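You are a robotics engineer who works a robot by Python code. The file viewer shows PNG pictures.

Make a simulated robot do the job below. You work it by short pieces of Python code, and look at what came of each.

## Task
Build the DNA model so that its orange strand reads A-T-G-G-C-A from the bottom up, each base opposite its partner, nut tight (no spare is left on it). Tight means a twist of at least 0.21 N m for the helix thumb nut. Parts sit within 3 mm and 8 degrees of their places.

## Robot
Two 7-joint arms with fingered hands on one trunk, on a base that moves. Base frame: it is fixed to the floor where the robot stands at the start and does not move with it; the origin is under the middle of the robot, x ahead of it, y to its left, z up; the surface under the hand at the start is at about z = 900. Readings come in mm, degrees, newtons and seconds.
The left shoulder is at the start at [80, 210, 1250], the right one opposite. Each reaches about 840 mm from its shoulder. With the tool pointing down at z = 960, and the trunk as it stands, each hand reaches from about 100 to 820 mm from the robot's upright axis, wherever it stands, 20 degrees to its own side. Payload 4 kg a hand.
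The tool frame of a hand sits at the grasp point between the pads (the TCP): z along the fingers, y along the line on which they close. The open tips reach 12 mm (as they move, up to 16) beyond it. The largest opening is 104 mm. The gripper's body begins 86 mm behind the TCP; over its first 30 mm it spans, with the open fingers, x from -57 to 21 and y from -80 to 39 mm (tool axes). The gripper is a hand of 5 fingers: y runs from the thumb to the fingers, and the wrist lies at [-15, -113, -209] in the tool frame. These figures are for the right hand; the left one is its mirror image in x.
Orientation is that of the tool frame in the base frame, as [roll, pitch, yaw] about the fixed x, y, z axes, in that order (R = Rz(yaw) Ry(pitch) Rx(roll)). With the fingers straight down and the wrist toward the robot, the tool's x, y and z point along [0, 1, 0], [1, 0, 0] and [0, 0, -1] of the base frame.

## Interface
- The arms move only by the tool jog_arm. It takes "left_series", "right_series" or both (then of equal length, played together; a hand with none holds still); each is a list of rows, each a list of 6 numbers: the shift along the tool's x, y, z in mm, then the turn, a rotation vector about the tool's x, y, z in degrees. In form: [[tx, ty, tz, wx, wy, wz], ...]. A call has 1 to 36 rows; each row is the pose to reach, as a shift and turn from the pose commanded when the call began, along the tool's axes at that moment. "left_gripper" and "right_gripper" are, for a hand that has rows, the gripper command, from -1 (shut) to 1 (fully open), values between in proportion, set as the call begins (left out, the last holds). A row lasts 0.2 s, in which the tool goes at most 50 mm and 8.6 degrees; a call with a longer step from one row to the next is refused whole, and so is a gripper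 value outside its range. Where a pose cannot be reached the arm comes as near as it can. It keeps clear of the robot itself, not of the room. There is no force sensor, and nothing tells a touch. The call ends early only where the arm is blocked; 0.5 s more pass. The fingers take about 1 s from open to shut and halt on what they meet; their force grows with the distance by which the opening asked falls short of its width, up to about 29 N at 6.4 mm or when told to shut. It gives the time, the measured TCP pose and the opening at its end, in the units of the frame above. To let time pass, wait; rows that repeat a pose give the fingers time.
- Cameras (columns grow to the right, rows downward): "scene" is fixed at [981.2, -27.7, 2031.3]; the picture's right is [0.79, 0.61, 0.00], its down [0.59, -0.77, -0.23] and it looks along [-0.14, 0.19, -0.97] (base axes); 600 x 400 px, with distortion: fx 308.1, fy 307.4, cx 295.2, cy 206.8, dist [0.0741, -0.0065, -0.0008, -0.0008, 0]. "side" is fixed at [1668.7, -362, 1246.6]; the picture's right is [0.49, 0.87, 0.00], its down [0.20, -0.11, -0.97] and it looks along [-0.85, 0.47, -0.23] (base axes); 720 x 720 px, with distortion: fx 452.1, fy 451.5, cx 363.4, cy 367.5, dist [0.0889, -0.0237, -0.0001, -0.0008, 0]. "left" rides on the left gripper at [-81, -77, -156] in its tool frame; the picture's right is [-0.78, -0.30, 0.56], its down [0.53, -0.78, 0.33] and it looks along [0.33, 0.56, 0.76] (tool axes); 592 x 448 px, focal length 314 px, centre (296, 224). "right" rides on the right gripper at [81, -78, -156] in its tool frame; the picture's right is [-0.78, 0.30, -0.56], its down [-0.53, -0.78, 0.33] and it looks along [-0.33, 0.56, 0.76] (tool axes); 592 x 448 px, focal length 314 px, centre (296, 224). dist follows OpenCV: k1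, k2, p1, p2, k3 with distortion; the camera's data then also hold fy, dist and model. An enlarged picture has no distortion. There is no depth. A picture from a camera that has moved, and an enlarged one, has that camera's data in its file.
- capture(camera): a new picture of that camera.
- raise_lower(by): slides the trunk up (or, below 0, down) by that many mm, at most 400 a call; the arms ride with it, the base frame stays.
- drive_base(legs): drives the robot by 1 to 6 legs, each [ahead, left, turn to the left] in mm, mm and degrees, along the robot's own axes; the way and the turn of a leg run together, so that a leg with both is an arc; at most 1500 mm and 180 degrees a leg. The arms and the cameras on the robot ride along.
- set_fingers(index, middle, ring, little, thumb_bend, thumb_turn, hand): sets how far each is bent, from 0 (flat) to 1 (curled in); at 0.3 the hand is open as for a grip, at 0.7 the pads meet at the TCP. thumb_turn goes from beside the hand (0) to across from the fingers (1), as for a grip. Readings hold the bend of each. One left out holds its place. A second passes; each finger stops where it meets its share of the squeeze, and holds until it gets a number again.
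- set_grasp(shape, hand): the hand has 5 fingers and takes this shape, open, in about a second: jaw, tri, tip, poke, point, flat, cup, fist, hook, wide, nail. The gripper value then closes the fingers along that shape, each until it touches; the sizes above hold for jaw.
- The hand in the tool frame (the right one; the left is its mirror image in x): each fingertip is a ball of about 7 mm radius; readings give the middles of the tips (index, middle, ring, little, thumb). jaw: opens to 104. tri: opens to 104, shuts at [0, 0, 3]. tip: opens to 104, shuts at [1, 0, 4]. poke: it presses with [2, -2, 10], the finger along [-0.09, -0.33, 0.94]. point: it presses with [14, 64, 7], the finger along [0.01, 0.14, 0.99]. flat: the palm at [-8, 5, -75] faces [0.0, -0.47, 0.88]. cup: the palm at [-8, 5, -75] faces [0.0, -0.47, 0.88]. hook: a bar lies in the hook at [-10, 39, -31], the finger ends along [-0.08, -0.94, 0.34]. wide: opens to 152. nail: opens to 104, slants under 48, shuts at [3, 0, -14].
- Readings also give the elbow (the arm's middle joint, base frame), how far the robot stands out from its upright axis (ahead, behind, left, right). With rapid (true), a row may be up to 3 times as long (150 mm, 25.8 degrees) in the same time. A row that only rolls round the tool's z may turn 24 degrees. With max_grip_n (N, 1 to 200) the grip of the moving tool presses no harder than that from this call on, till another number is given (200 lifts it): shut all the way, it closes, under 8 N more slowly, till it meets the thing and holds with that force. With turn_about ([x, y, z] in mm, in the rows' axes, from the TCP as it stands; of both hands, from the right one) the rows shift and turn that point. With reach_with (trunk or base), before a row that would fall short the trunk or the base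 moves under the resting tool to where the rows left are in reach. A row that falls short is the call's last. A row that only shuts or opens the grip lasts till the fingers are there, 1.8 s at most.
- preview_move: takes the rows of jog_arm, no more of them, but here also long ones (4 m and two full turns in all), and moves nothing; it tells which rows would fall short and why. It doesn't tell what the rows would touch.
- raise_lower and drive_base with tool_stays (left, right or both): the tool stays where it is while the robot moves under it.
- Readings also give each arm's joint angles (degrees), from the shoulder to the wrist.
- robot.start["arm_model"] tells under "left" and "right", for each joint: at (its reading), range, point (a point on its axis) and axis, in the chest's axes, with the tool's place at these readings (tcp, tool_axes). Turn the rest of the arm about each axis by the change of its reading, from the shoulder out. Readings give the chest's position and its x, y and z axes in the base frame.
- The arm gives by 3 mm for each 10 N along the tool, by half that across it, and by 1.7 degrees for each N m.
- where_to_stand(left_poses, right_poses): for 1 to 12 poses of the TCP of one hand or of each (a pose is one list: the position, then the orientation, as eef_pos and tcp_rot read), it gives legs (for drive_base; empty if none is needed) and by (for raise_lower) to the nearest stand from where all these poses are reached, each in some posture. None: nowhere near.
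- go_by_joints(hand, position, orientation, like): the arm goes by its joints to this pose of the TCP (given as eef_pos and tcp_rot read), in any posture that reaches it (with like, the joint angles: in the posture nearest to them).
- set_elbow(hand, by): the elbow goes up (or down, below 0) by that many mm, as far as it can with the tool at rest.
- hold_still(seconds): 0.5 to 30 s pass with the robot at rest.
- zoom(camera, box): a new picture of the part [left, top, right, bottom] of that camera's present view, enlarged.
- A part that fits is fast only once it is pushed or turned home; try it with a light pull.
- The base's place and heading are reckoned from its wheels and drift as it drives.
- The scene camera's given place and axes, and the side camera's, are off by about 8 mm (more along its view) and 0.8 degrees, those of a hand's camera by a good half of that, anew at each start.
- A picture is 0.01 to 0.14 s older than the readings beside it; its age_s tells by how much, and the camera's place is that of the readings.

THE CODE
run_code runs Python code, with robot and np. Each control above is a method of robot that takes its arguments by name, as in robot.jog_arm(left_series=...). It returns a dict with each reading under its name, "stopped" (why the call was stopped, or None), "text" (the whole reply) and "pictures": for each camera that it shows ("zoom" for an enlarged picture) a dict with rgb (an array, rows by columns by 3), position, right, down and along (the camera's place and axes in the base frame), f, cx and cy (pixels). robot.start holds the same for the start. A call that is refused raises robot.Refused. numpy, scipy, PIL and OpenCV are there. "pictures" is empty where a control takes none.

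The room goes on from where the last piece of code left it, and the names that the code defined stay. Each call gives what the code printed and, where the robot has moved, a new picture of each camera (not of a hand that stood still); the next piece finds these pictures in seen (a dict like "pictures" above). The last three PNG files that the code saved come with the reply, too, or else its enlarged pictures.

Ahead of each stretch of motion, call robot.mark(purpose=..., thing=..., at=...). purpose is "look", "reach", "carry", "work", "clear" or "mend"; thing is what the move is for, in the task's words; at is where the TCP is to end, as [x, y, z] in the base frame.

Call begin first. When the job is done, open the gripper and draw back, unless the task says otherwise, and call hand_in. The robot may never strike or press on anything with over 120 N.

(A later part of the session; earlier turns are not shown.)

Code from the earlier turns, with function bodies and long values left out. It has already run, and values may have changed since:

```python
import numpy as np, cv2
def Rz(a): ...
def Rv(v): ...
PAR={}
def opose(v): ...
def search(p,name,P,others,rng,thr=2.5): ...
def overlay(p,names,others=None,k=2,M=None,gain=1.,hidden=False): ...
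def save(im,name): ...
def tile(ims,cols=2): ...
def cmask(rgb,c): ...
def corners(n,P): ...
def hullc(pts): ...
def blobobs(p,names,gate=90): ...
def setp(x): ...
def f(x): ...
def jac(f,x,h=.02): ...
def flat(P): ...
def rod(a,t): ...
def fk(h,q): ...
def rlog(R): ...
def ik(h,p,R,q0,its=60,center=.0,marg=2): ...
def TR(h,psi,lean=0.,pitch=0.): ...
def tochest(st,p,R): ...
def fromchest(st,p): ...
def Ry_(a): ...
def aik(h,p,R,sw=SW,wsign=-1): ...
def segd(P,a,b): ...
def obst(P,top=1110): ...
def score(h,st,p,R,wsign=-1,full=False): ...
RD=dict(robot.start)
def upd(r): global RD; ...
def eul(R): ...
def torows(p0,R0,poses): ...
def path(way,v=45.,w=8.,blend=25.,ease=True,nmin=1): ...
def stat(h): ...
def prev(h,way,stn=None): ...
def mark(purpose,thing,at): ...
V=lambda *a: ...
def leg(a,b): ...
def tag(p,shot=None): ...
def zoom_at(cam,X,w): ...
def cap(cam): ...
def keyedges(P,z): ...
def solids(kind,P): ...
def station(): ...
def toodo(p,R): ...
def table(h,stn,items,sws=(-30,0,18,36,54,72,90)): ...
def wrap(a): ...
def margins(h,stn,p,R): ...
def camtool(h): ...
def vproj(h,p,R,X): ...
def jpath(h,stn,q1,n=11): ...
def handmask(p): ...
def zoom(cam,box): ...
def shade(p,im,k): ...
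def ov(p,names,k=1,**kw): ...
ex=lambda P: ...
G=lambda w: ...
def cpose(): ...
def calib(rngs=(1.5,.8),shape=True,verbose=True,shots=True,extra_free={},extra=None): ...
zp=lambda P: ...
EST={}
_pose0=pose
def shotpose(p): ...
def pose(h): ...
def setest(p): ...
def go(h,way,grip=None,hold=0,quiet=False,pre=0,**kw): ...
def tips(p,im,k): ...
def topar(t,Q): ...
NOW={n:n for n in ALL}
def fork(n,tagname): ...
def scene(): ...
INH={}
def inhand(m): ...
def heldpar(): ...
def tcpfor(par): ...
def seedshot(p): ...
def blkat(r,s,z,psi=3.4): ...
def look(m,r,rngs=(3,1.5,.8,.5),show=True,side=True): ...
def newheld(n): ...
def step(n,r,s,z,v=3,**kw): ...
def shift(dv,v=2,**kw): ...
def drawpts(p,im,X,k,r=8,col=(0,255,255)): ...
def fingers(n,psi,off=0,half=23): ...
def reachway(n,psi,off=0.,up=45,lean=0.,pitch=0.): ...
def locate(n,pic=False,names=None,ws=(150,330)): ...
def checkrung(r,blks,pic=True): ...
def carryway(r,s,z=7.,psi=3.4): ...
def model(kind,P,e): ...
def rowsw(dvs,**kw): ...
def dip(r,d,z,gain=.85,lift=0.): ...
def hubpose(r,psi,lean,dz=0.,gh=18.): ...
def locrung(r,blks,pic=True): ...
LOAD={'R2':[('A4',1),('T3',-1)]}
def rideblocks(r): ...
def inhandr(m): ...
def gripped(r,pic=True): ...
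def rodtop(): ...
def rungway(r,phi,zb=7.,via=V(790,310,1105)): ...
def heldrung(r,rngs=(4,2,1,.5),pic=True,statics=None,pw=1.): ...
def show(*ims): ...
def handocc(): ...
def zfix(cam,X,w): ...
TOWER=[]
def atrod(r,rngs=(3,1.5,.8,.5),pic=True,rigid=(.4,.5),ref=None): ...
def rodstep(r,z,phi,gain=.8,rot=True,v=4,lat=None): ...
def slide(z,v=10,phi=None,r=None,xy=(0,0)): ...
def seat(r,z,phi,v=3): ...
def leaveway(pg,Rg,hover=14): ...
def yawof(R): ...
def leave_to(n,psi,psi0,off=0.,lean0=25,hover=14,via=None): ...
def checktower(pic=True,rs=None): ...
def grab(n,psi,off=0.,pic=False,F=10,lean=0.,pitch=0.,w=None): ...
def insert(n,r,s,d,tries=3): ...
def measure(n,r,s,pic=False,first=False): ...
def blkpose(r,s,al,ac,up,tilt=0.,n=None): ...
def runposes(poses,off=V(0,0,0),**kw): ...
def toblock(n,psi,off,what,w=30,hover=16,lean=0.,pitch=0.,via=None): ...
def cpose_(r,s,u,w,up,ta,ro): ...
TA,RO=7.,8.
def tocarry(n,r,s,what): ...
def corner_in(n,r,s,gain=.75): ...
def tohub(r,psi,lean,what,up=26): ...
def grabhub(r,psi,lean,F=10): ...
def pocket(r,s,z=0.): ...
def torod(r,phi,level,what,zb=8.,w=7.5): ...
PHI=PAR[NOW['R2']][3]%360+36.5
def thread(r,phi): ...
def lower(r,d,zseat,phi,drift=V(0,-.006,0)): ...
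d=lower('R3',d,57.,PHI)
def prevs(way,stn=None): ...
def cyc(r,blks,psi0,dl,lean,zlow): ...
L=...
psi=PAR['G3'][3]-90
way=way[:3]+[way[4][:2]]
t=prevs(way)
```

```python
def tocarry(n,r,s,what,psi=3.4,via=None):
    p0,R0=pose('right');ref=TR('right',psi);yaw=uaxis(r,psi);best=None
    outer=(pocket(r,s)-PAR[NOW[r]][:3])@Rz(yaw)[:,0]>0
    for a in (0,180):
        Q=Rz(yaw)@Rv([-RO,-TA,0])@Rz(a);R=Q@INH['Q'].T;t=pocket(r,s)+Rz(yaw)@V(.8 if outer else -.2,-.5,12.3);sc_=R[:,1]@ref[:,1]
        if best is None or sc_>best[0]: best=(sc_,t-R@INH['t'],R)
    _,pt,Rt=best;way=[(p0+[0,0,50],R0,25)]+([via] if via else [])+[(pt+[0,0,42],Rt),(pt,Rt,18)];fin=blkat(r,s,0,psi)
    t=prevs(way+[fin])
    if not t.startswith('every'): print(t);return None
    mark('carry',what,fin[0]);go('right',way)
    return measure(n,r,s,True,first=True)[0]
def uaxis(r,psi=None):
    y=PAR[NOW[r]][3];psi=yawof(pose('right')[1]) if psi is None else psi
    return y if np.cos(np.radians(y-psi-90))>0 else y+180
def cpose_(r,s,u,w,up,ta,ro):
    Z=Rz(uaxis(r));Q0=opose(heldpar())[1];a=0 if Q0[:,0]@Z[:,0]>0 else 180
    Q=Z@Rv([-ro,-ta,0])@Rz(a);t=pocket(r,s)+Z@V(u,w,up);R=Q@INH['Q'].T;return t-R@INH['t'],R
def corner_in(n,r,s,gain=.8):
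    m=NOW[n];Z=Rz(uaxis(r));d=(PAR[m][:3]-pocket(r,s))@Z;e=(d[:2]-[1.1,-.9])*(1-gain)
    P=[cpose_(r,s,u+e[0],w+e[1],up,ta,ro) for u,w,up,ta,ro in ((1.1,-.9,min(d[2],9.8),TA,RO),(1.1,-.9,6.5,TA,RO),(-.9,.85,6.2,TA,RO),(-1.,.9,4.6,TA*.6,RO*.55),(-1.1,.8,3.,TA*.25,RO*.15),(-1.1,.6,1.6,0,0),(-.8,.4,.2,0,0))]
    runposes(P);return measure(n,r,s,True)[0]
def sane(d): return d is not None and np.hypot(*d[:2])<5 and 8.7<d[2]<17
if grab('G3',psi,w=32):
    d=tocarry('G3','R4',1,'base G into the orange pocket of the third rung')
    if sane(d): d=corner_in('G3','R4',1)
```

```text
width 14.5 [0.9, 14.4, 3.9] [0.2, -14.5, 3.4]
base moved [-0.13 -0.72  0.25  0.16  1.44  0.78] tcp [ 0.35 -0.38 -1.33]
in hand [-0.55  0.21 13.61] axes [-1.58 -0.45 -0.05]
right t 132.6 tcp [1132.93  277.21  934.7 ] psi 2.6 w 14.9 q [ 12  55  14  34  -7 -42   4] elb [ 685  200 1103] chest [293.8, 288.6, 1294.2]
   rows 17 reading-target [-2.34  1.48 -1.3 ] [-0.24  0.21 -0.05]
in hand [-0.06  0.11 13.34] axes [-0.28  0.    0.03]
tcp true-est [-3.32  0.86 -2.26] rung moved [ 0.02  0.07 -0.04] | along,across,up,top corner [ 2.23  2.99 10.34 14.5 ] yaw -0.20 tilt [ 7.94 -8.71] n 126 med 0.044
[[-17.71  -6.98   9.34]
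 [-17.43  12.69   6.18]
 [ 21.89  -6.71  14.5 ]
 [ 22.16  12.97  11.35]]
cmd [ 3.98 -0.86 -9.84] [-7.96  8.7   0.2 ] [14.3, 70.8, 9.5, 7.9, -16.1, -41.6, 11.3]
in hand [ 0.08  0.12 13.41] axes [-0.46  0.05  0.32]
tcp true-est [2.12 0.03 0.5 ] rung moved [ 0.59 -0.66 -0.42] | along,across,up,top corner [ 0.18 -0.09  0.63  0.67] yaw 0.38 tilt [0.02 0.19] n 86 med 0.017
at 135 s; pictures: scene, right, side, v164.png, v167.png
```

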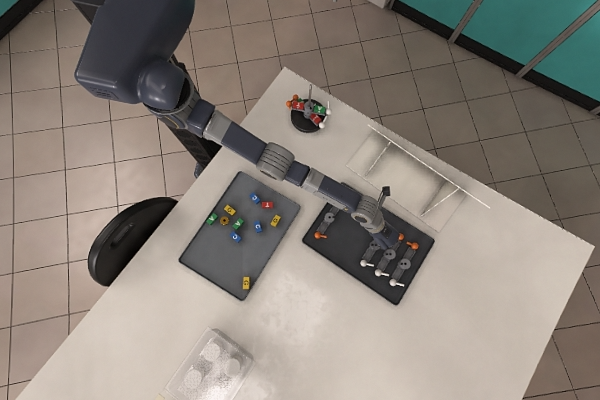

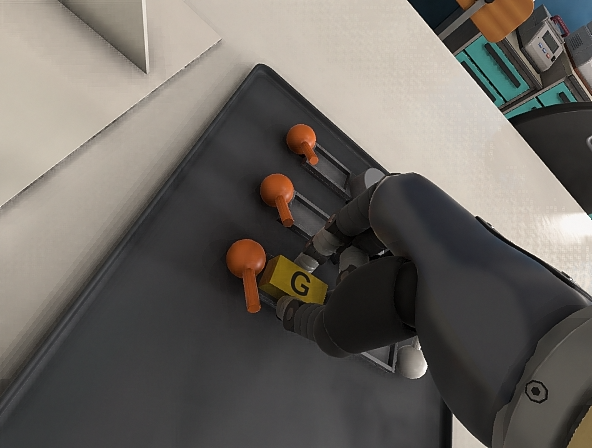

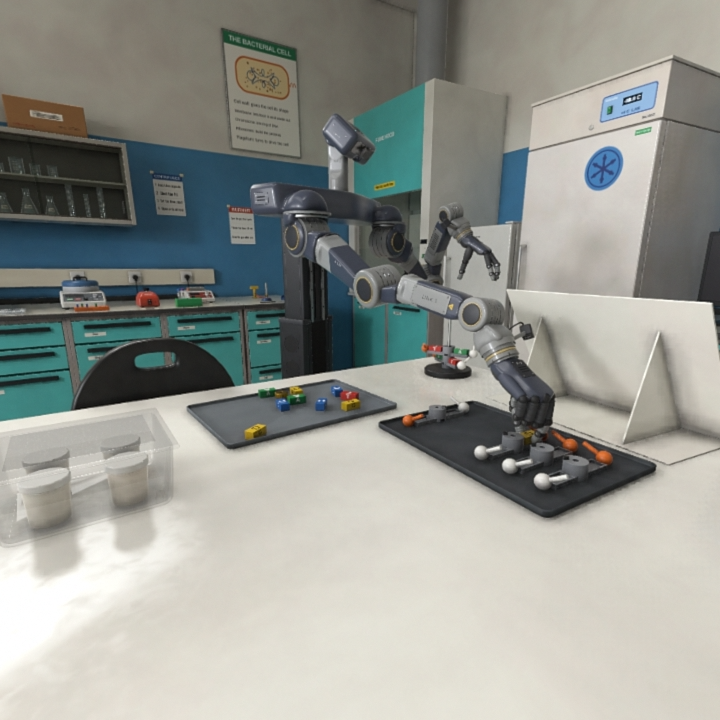

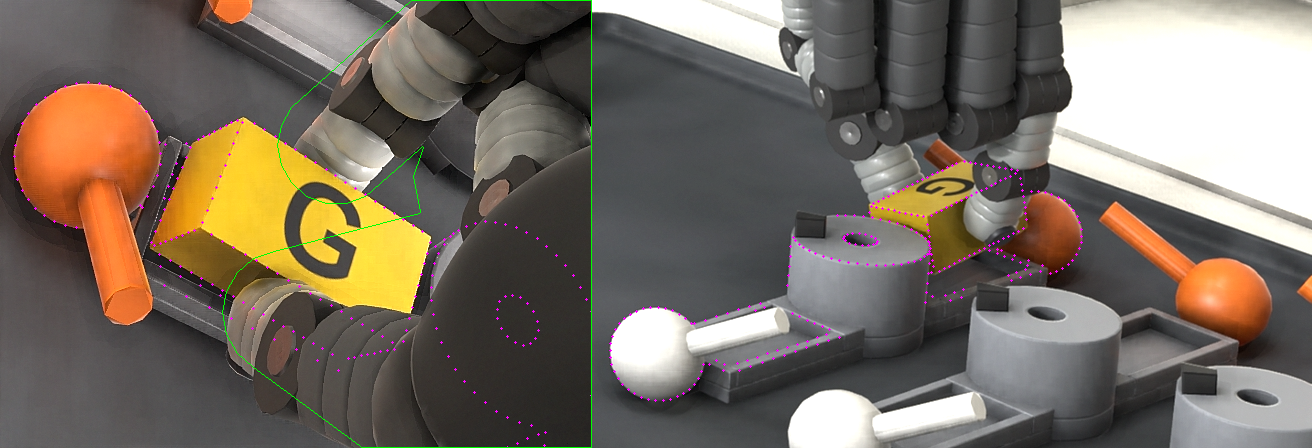

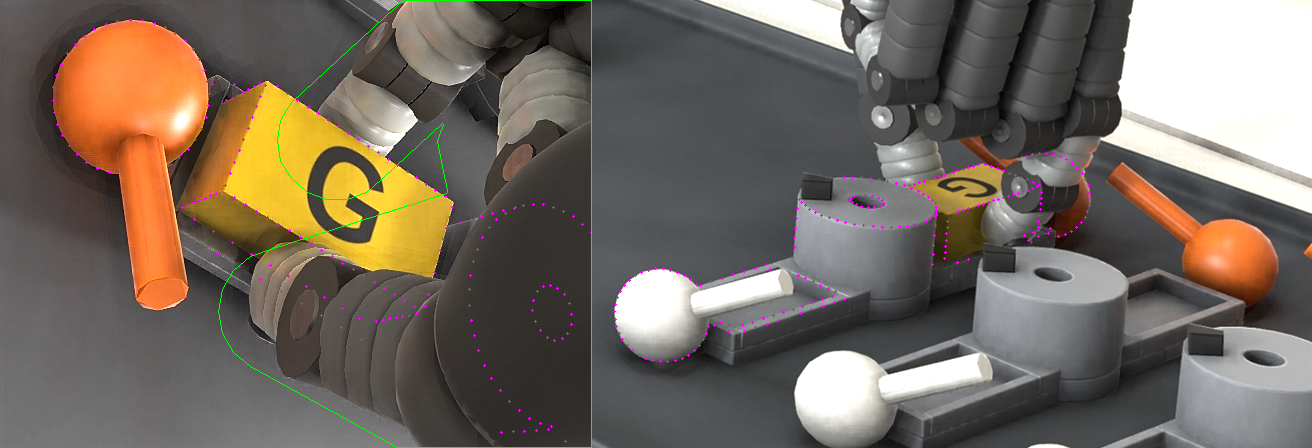

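```python
psi=PAR['C3'][3]-270
if toblock('C3',psi,4,'base C for the white pocket of the third rung',hover=17):
    if grab('C3',psi,4):
        d=tocarry('C3','R4',-1,'base C into the white pocket of the third rung')
        if sane(d): d=corner_in('C3','R4',-1)
```

```text
right t 140.6 tcp [724.6  -47.25 937.8 ] psi -92.6 w 29.6 q [  15    6   28  112  -40 -104   62] elb [467 147 995] chest [292.2, 286.7, 1291.6]
   rows 20 reading-target [0.87 1.46 2.1 ] [-0.29  0.21 -0.21]
tcp true-est [0.7  1.   1.49] [-0.15  0.14 -0.1 ] shot [-0.32 -0.93  0.39  0.14 -0.1   0.05] sd [0.31, 0.4, 0.31] med 0.068
width 16.7 [1.0, 14.5, 4.4] [0.3, -15.8, 2.4]
base moved [-0.03 -0.51  0.86  0.09  0.89 -0.5 ] tcp [-1.05 -0.92 -1.11]
in hand [-3.   -0.46 13.2 ] axes [ 0.96 -0.42 -0.17]
right t 148.1 tcp [1138.78  196.41  934.72] psi 2.1 w 16.7 q [ 21  55  12  35   2 -45  -7] elb [ 691  165 1107] chest [292.6, 286.9, 1292.2]
   rows 18 reading-target [-0.8  -0.95  2.68] [0.11 0.18 0.06]
in hand [-2.98 -0.18 13.4 ] axes [ 0.82 -0.63 -0.49]
tcp true-est [-2.02 -0.09  2.67] rung moved [ 0.01 -0.04  0.01] | along,across,up,top corner [-0.1   1.26 14.82 18.69] yaw 0.33 tilt [ 7.64 -7.59] n 129 med 0.05
[[-19.93  -8.89  13.71]
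 [-19.87  10.84  10.94]
 [ 19.68  -8.32  18.69]
 [ 19.74  11.42  15.92]]
cmd [  2.28   0.88 -14.77] [-7.61  7.61 -0.33] [21.3, 65.6, 7.9, 17.3, -8.4, -44.6, 1.4]
in hand [-2.92 -0.19 13.13] axes [ 0.99 -0.77 -0.69]
tcp true-est [0.72 0.09 0.01] rung moved [ 0.   -0.37 -0.1 ] | along,across,up,top corner [-0.54  0.03  0.47  0.57] yaw 0.14 tilt [0.2  0.13] n 87 med 0.048
at 150 s; pictures: scene, right, side, v168.png, v172.png, v175.png
```

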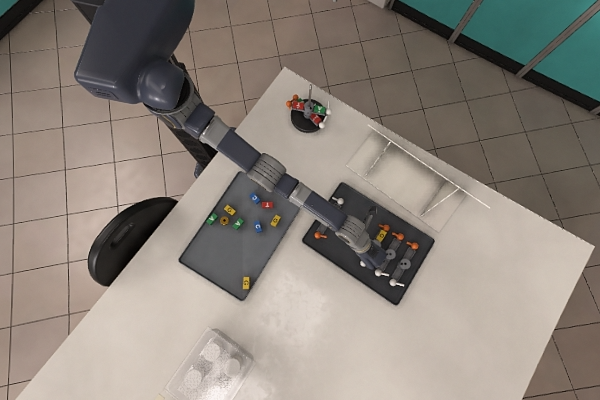

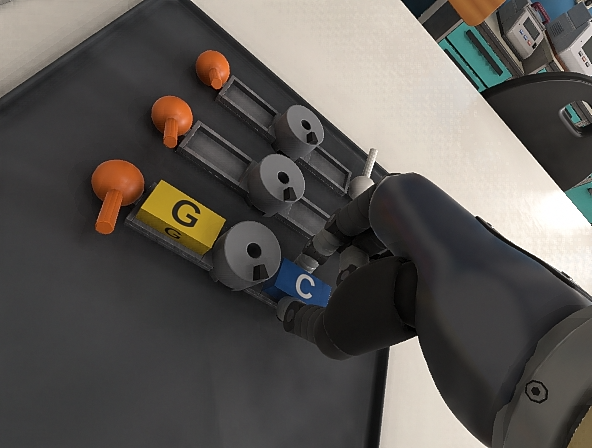

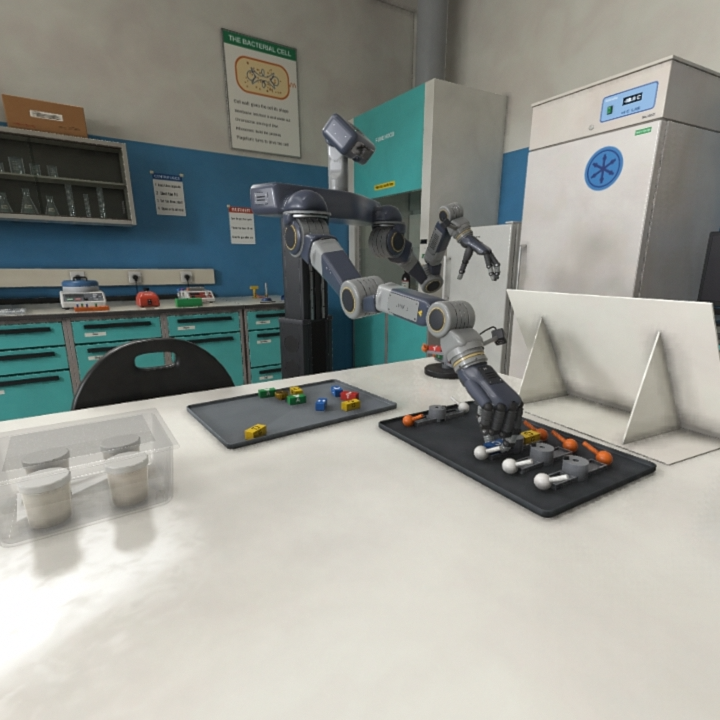

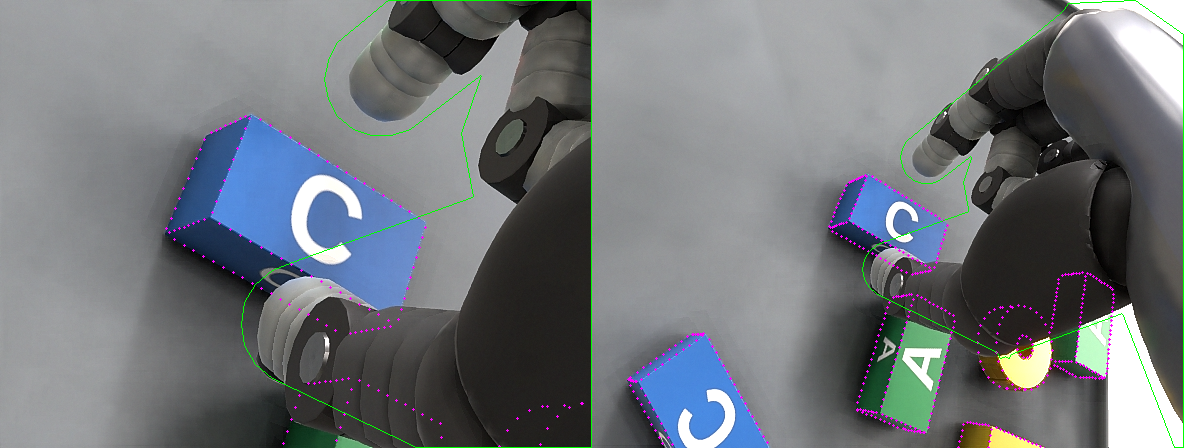

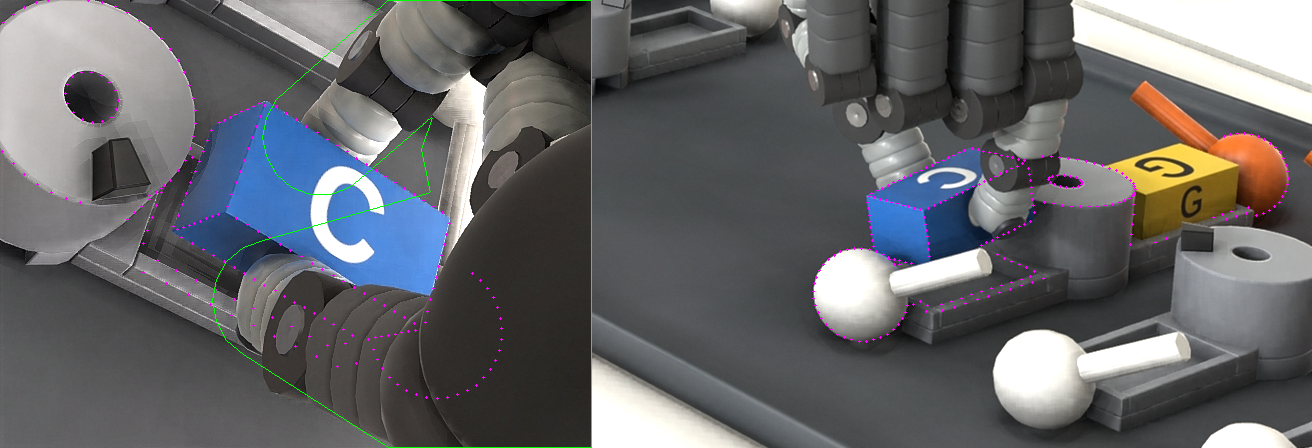

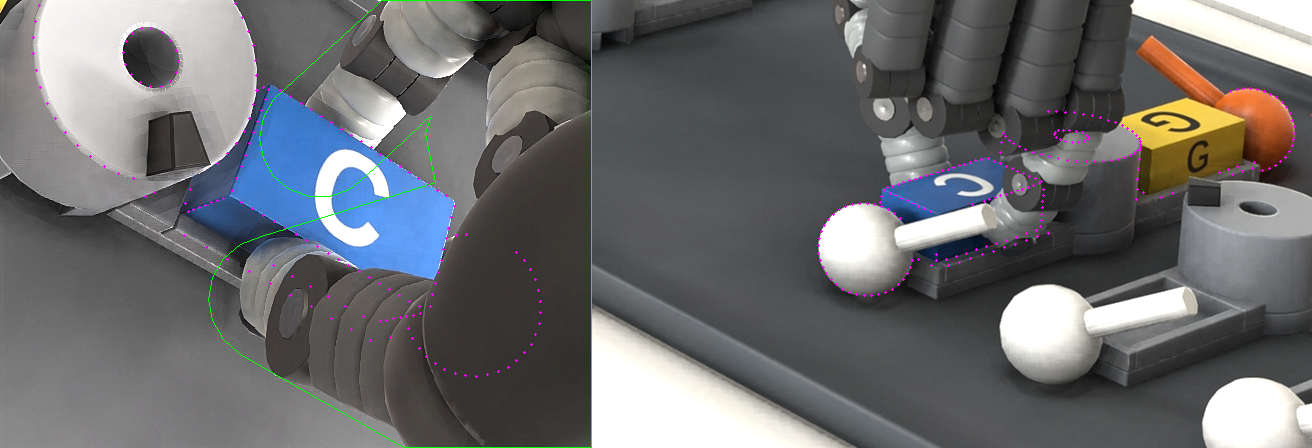

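```python
LOAD['R4']=[('G3',1),('C3',-1)]
tohub('R4',-33,23,'the third rung, by its hub')
grabhub('R4',-33,23)
PHI=PAR[NOW['R3']][3]%360+35.7;way=rungway('R4',PHI,8.);low=tcpfor(np.array([*(PAR['ST'][:3]+[0,0,84.4]),PHI,0,0]))
print(PHI,yawof(low[1]),prevs(way+[low]))
table('right',station(),[('via',*way[1][:2]),('top',*way[3][:2]),('low',*low)],sws=(0,18,36,54,72))
```

```text
right t 154.6 tcp [1137.15  234.62  946.27] psi -33.0 w 47.1 q [ 14  56  12  36 -20 -49  50] elb [ 687  192 1106] chest [292.6, 287.1, 1292.2]
   rows 12 reading-target [1.38 0.84 0.23] [ 0.02 -0.34  0.17]
tcp true-est [ 1.28  1.09 -0.65] rung moved [ 0.02 -0.04 -0.01]
  G3 in pocket [0.18 0.13 0.58] yaw 0.5 [-0.04  0.14]
  C3 in pocket [-0.45  0.67  0.47] yaw -0.3 [0.49 0.28]
30.7 [0.1, 19.9, 4.4] [0.4, -24.3, 2.1]
tcp true-est [0.06 0.76 0.62] rung moved [-0.62  0.66  0.07  0.55  0.01 -0.27] [0.12, 0.08, 0.08, 0.06, 0.07, 0.34]
in hand: hub axis passes tool point [-0.67 -0.58  3.81] axis [ 0.39 -0.   -0.92]
241.2250131792324 115.026895450267 every row is in reach
via
    sw 0 m -4 cl 94 [  22   41    0  106   47 -120   -1] [ 641  149 1052]
    sw 18 m 7 cl 106 [  42   44  -26  106   61 -108    8] [ 647   72 1065]
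    sw 36 m 20 cl 130 [ 58  53 -47 106  73 -95  13] [ 651    2 1100]
    sw 54 m 34 cl 141 [ 67  65 -63 106  84 -81  16] [ 653  -54 1156]
    sw 72 m 34 cl 175 [ 72  78 -76 106  95 -66  16] [ 652  -90 1226]
top
    sw 0 m -9 cl 38 [ -18   55    0   79   55 -125  -26] [ 627  298 1104]
    sw 18 m 0 cl 75 [  -4   57  -21   79   72 -115  -20] [ 671  253 1114]
    sw 36 m 11 cl 112 [   7   63  -41   79   86 -104  -18] [ 710  210 1143]
    sw 54 m 22 cl 123 [ 15  72 -58  79 100 -92 -19] [ 739  176 1189]
    sw 72 m 33 cl 131 [ 20  82 -73  79 114 -81 -22] [ 757  152 1246]
low
    sw 0 m 1 cl 6 [ -18   39    0   76   47 -113  -42] [ 584  256 1048]
    sw 18 m 10 cl 25 [  -1   42  -27   76   63 -104  -36] [ 630  214 1057]
    sw 36 m 21 cl 37 [ 11  49 -50  76  78 -94 -32] [ 673  179 1085]
    sw 54 m 32 cl 43 [ 18  58 -68  76  92 -83 -31] [ 711  154 1128]
    sw 72 m 43 cl 43 [ 21  69 -84  76 107 -72 -33] [ 740  143 1183]
at 157 s; pictures: scene, right, side, v177.png, v183.png
```

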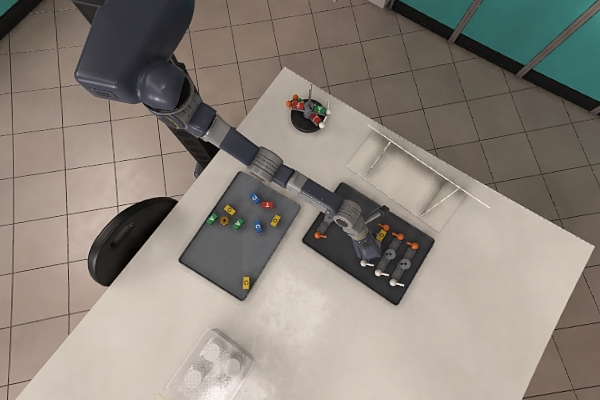

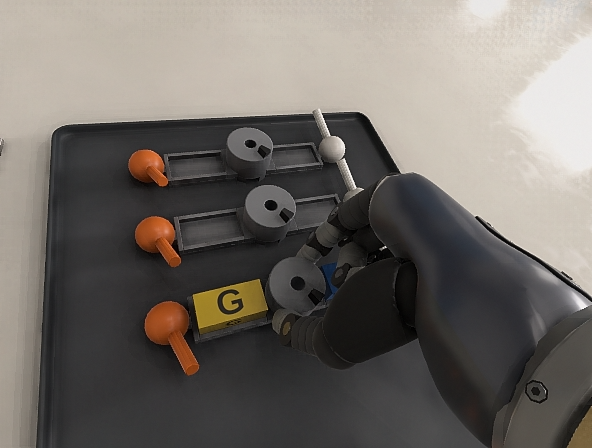

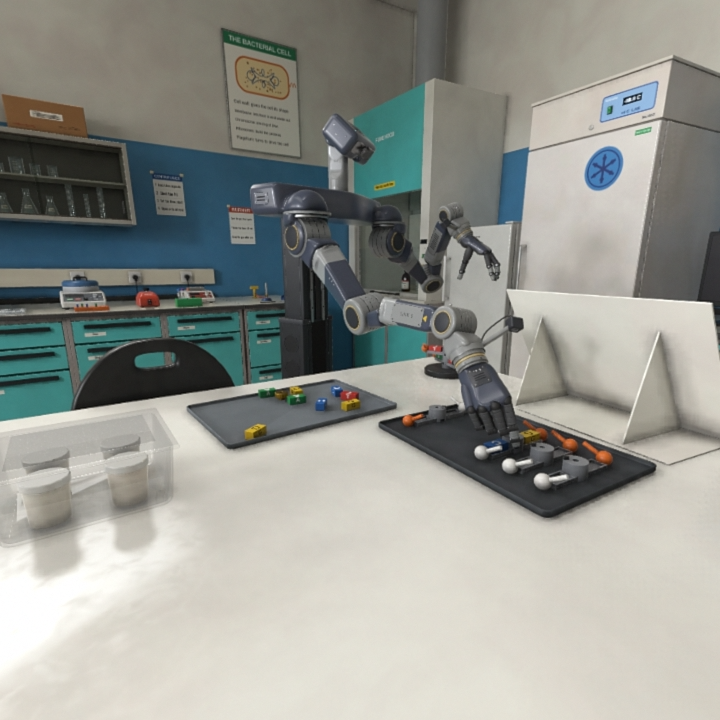

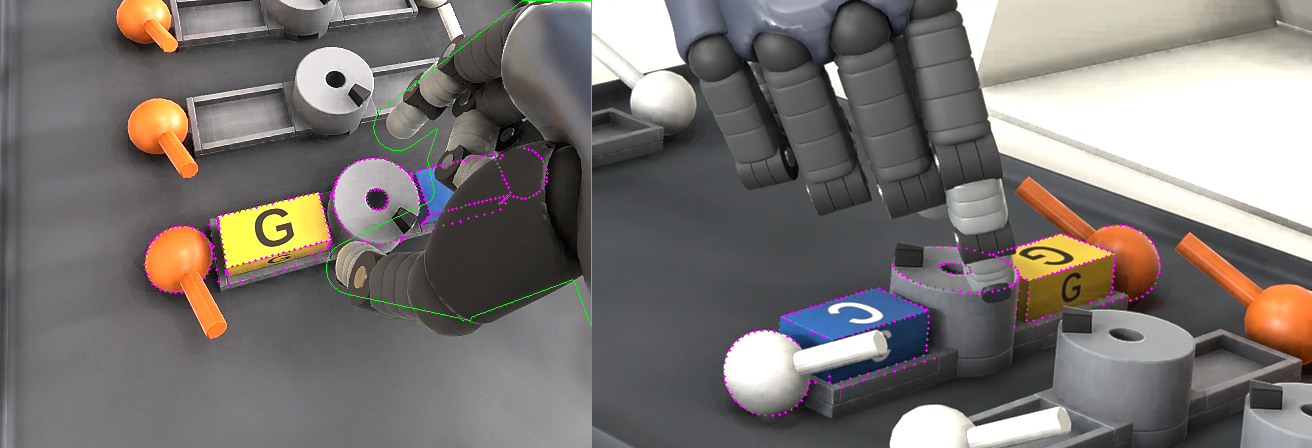

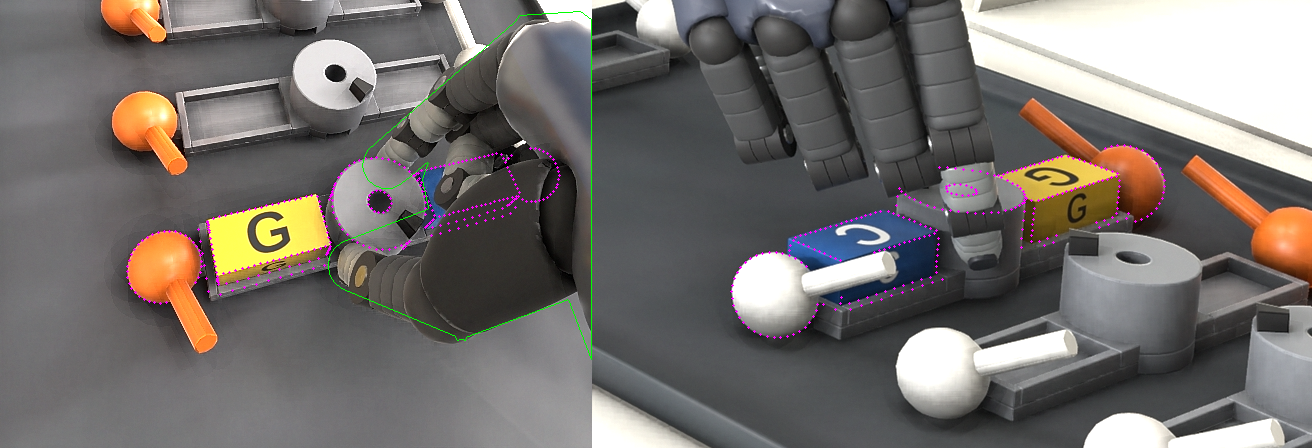

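```python
d=torod('R4',PHI,3,'the third rung (G-C) onto the rod',zb=12.,w=7)
```

```text
right t 163.1 tcp [ 637.51  503.21 1142.02] psi 115.0 w 30.4 q [ 11  67 -48  80  93 -99 -16] elb [ 719  196 1161] chest [291.9, 288.4, 1289.8]
   rows 27 reading-target [-2.38 -1.46  1.08] [ 0.16  0.07 -0.2 ]
stand [-0.08  0.03] tcp true-est [-3.43 -2.36  1.34] [ 0.01  0.   -0.11] | bore off rod [-3.75 -2.28] bottom 221.05 (tip 208.0) yaw 240.31 tilt [0.17 0.05] sd [0.14, 0.11, 0.08, 0.1, 0.15, 0.24]
in hand: hub axis passes tool point [-0.53 -0.42  4.15] axis [ 0.39 -0.01 -0.92]
at 163 s; pictures: scene, right, side, v189.png
```

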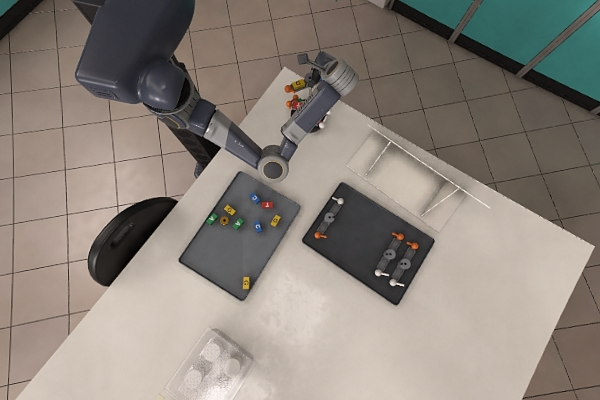

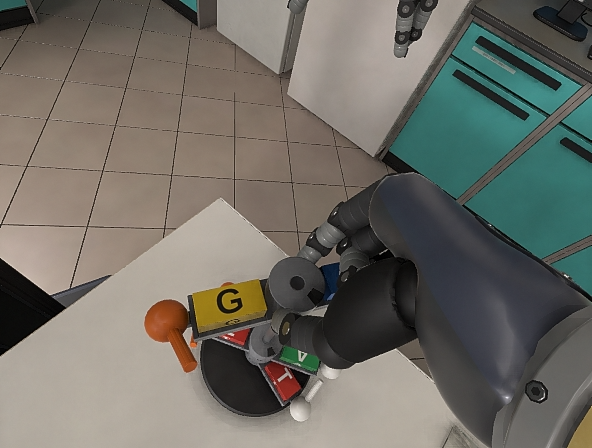

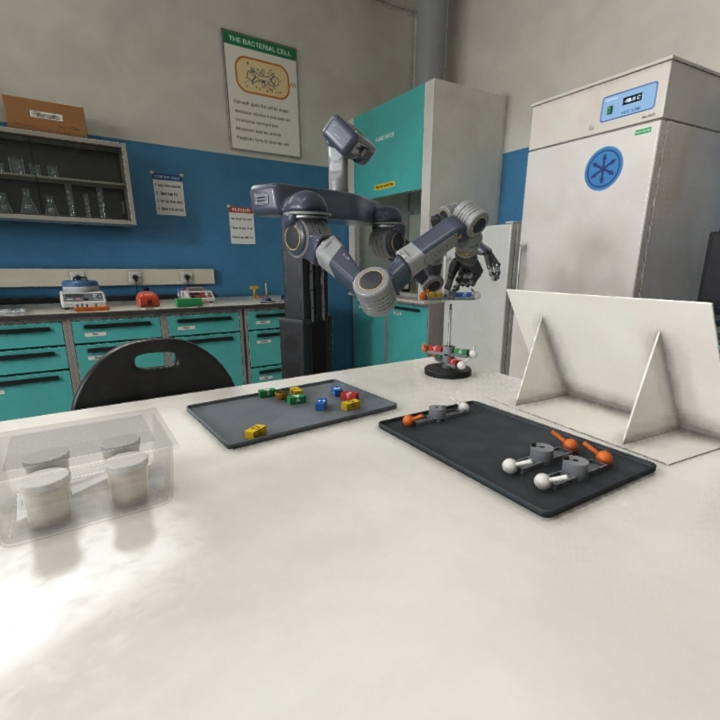

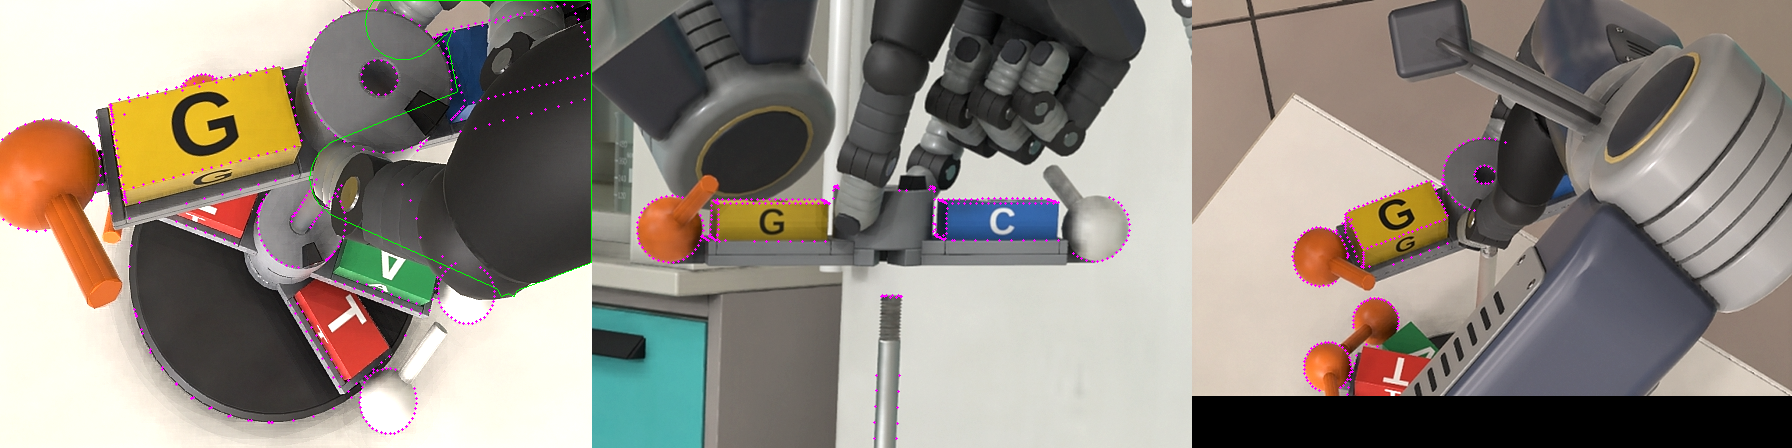

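```python
def thread(r,phi):
    e=np.hypot(*(PAR[NOW[r]][:2]-PAR[NOW['ST']][:2]));rodstep(r,210.3,phi,gain=1-min(.25,.4/max(e,.1)));d,_=atrod(r,pic=False)
    for i in range(2):
        if np.hypot(*d[:2])<.8: break
        l=V(-d[0]*.7,-d[1]*.7,0);rowsw([l+[0,0,max(-1,209.5-d[2])]]);d,_=atrod(r,pic=False)
    else:
        if np.hypot(*d[:2])>=.8: return None
    l=V(-d[0]*.4,-d[1]*.4,0);rowsw([l+[0,0,-z] for z in (1,3.5,7,11,16)]);z0=d[2]
    d,_=atrod(r,rigid=(1.5,2),pic=False);print('went down',z0-d[2]);return d if z0-d[2]>13 else None
d=thread('R4',PHI)
if d is not None: d=lower('R4',d,84.4,PHI,drift=V(0,-.003,0))
```

```text
cmd [  3.37   2.15 -10.75] [-0.17 -0.05  0.92] [10.7, 66.3, -48.7, 78.3, 92.0, -99.5, -19.1] 30.4
stand [-0.24  0.16] tcp true-est [ 1.61 -0.59 -1.04] [-0.23 -0.18 -0.06] | bore off rod [ 1.36 -0.89] bottom 209.02 (tip 208.0) yaw 241.15 tilt [-0.56 -0.38] sd [0.12, 0.11, 0.07, 0.1, 0.14, 0.25]
in hand: hub axis passes tool point [-0.63 -0.32  4.37] axis [ 0.39 -0.   -0.92]
cmd [-0.95  0.63  0.48] [10.5, 66.4, -48.6, 78.4, 92.0, -99.4, -18.8]
stand [-0.22  0.14] tcp true-est [-0.8   0.66  0.68] [-0.02 -0.08  0.03] | bore off rod [-0.34  0.4 ] bottom 210.17 (tip 208.0) yaw 241.15 tilt [-0.53 -0.54] sd [0.13, 0.11, 0.08, 0.1, 0.15, 0.25]
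in hand: hub axis passes tool point [-0.63 -0.32  4.38] axis [ 0.39 -0.   -0.92]
cmd [  0.14  -0.16 -16.  ] [10.9, 64.2, -49.5, 78.5, 90.6, -98.4, -20.4]
stand [-0.22  0.14] tcp true-est [ 0.27  0.34 -1.42] [ 0.02  0.05 -0.01] | bore off rod [-0.27  0.99] bottom 192.74 (tip 208.0) yaw 242.06 tilt [-1.13 -0.87] sd [0.14, 0.11, 0.07, 0.1, 0.17, 0.31]
in hand: hub axis passes tool point [-0.51  0.42  4.43] axis [ 0.39  0.01 -0.92]
went down 17.427055621086083
[13.4, 53.0, -55.4, 76.2, 83.2, -91.8, -30.8] [686.6, 173.9, 1099.1]
stand [ 0.25 -0.27] tcp true-est [ 0.03 -0.15 -0.15] [-0.06  0.14 -0.03] | bore off rod [-0.21  0.03] bottom 92.54 (tip 208.0) yaw 242.52 tilt [-1.14 -0.57] sd [0.13, 0.1, 0.08, 0.11, 0.18, 0.33]
in hand: hub axis passes tool point [-0.63  0.66  4.61] axis [ 0.39  0.01 -0.92]
cmd [ 0.1  -0.04 -9.34] [13.6, 51.9, -55.7, 76.1, 82.3, -90.9, -31.0] 30.8
stand [ 0.16 -0.16] tcp true-est [-0.49  0.3   1.34] [-0.06  0.15  0.08] | bore off rod [-0.67  0.38] bottom 84.76 (tip 208.0) yaw 241.75 tilt [-0.76 -0.6 ] sd [0.14, 0.11, 0.09, 0.11, 0.21, 0.36]
in hand: hub axis passes tool point [-0.46  0.65  4.44] axis [ 0.39  0.   -0.92]
at 169 s; pictures: scene, right, side, v215.png
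```

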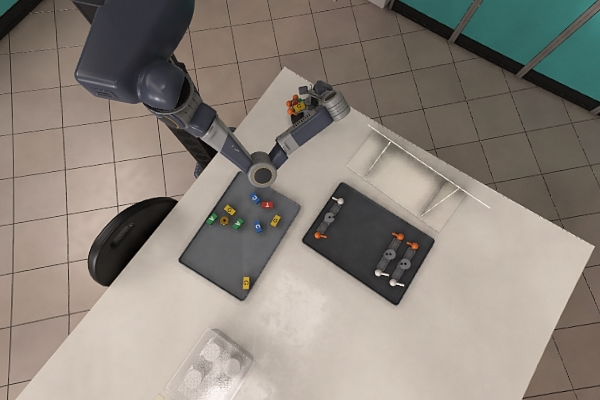

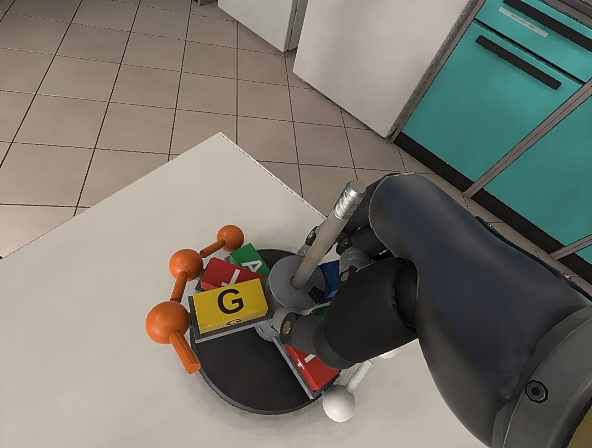

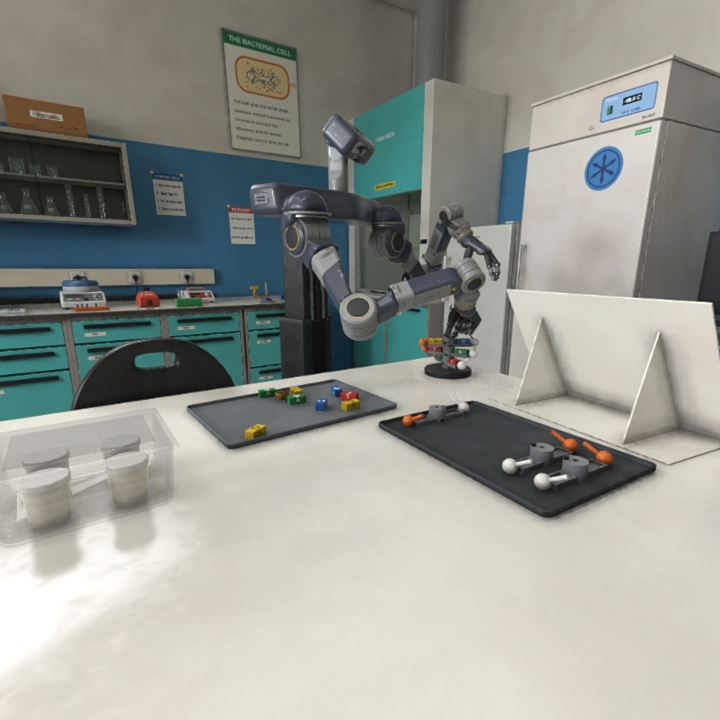

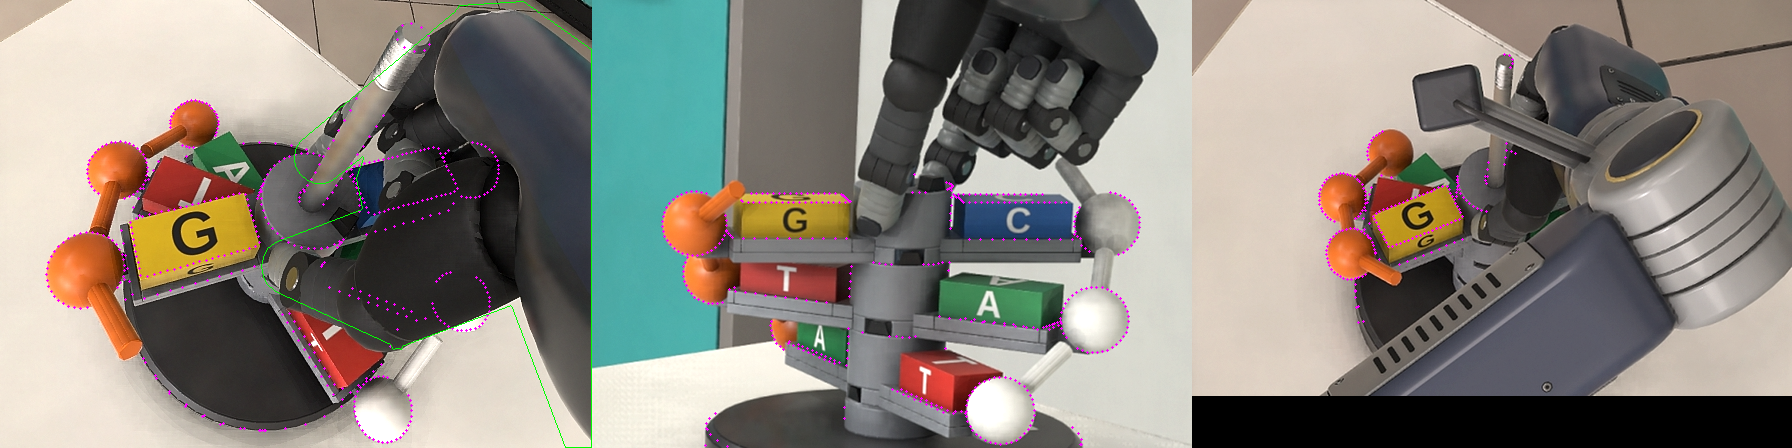

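```python
for cz in (1290,1390):
    s_=(*station()[:3],cz)
    for ps_,le,zl in ((149,22,1032),(185,15,1059),(221,10,1086)):
        W=[(V(637,502,1150),TR('right',115,23)),(V(637,502,1150),TR('right',ps_,le)),(V(637,502,zl),TR('right',ps_,le))]
        a=score('right',s_,*W[1]);b=score('right',s_,*W[2]);print(cz,ps_,prevs(W,s_)[:120],int(a[0]),a[1].round() if a[1] is not None else None,a[2],int(b[0]))
for s_ in ((305,312,60,1250),(305,312,60,1290),(300,312,52,1250)):
    for r,ps_,le in (('R5',-45,25),('R6',-52,30),('R6',-55,35)):
        x=aik('right',*tochest(s_,*hubpose(r,ps_,le)));print(s_,r,le,None if x is None else (x[3].round(),x[0][30].round()))
```

```text
1290 149 every row is in reach 19 [  5.  98. -93.  57. 140. -96. -60.] [ 742.36  224.79 1330.83] 24
1290 185 every row is in reach 7 [  -9.  107. -116.   48.  153. -107.  -99.] [ 698.84  285.58 1388.2 ] 15
1290 221 every row is in reach 1 [ -23.  115. -140.   46.  159. -113. -138.] [ 639.97  328.15 1430.21] 8
1390 149 every row is in reach 26 [  5.  88. -98.  57. 135. -88. -66.] [ 744.26  227.52 1380.79] 24
1390 185 every row is in reach 15 [ -10.   98. -119.   48.  148.  -98. -103.] [ 706.94  295.99 1439.11] 21
1390 221 every row is in reach 10 [ -22.  103. -137.   47.  151. -104. -138.] [ 659.93  340.68 1473.63] 14
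(305, 312, 60, 1250) R5 25 (np.float64(535.0), array([ 63.,  51.,  -0.,  47., -11., -56.,  53.]))
(305, 312, 60, 1250) R6 30 (np.float64(584.0), array([ 61.,  65.,   0.,  20., -19., -42.,  70.]))
(305, 312, 60, 1250) R6 35 (np.float64(576.0), array([ 61.,  61.,   0.,  26., -19., -40.,  75.]))
(305, 312, 60, 1290) R5 25 (np.float64(547.0), array([ 63.,  50.,   0.,  41., -12., -49.,  55.]))
(305, 312, 60, 1290) R6 30 (np.float64(596.0), array([ 61.,  67.,   0.,   8., -23., -33.,  76.]))
(305, 312, 60, 1290) R6 35 (np.float64(589.0), array([ 61.,  62.,  -0.,  16., -24., -32.,  80.]))
(300, 312, 52, 1250) R5 25 (np.float64(547.0), array([ 52.,  54.,   0.,  42., -14., -54.,  58.]))
(300, 312, 52, 1250) R6 30 (np.float64(596.0), array([ 50.,  72.,  -0.,   7., -24., -37.,  78.]))
(300, 312, 52, 1250) R6 35 (np.float64(588.0), array([ 50.,  66.,   0.,  16., -25., -37.,  82.]))
at 169 s; pictures: scene, side
```

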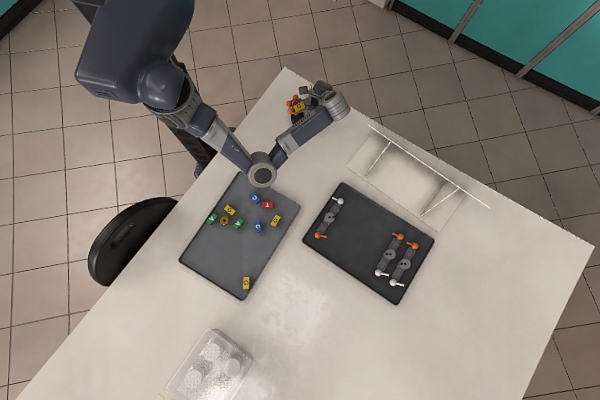

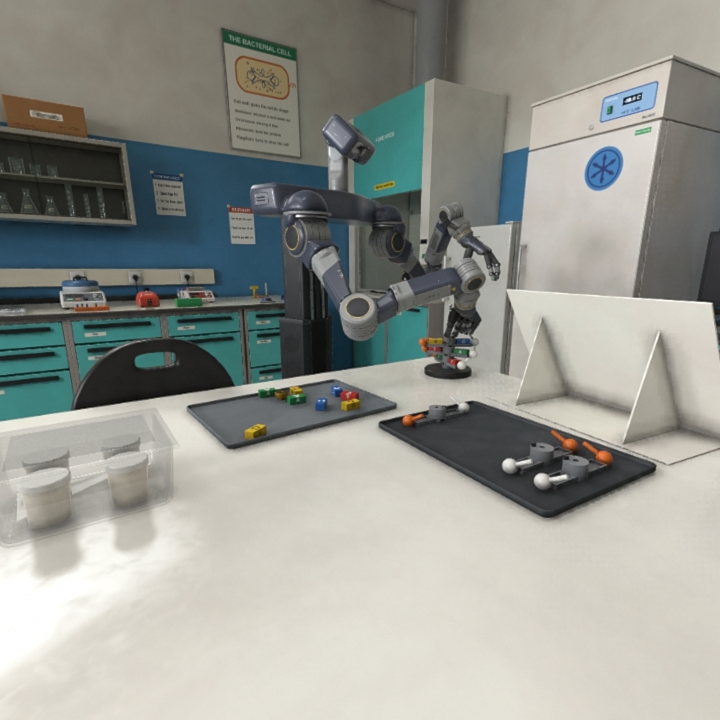

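```python
import inspect
a=cap('scene');b=cap('side')
za=zoom('scene',[60,0,460,267]);
zb=zoom('side',[100,200,620,720])
save(za['rgb'],'a1.png');save(zb['rgb'],'a2.png')
print(za['rgb'].shape,zb['rgb'].shape)
save(a['rgb'],'a0.png')
```

```text
(396, 600, 3) (720, 720, 3)
at 169 s; pictures: a1.png, a2.png, a0.png
```

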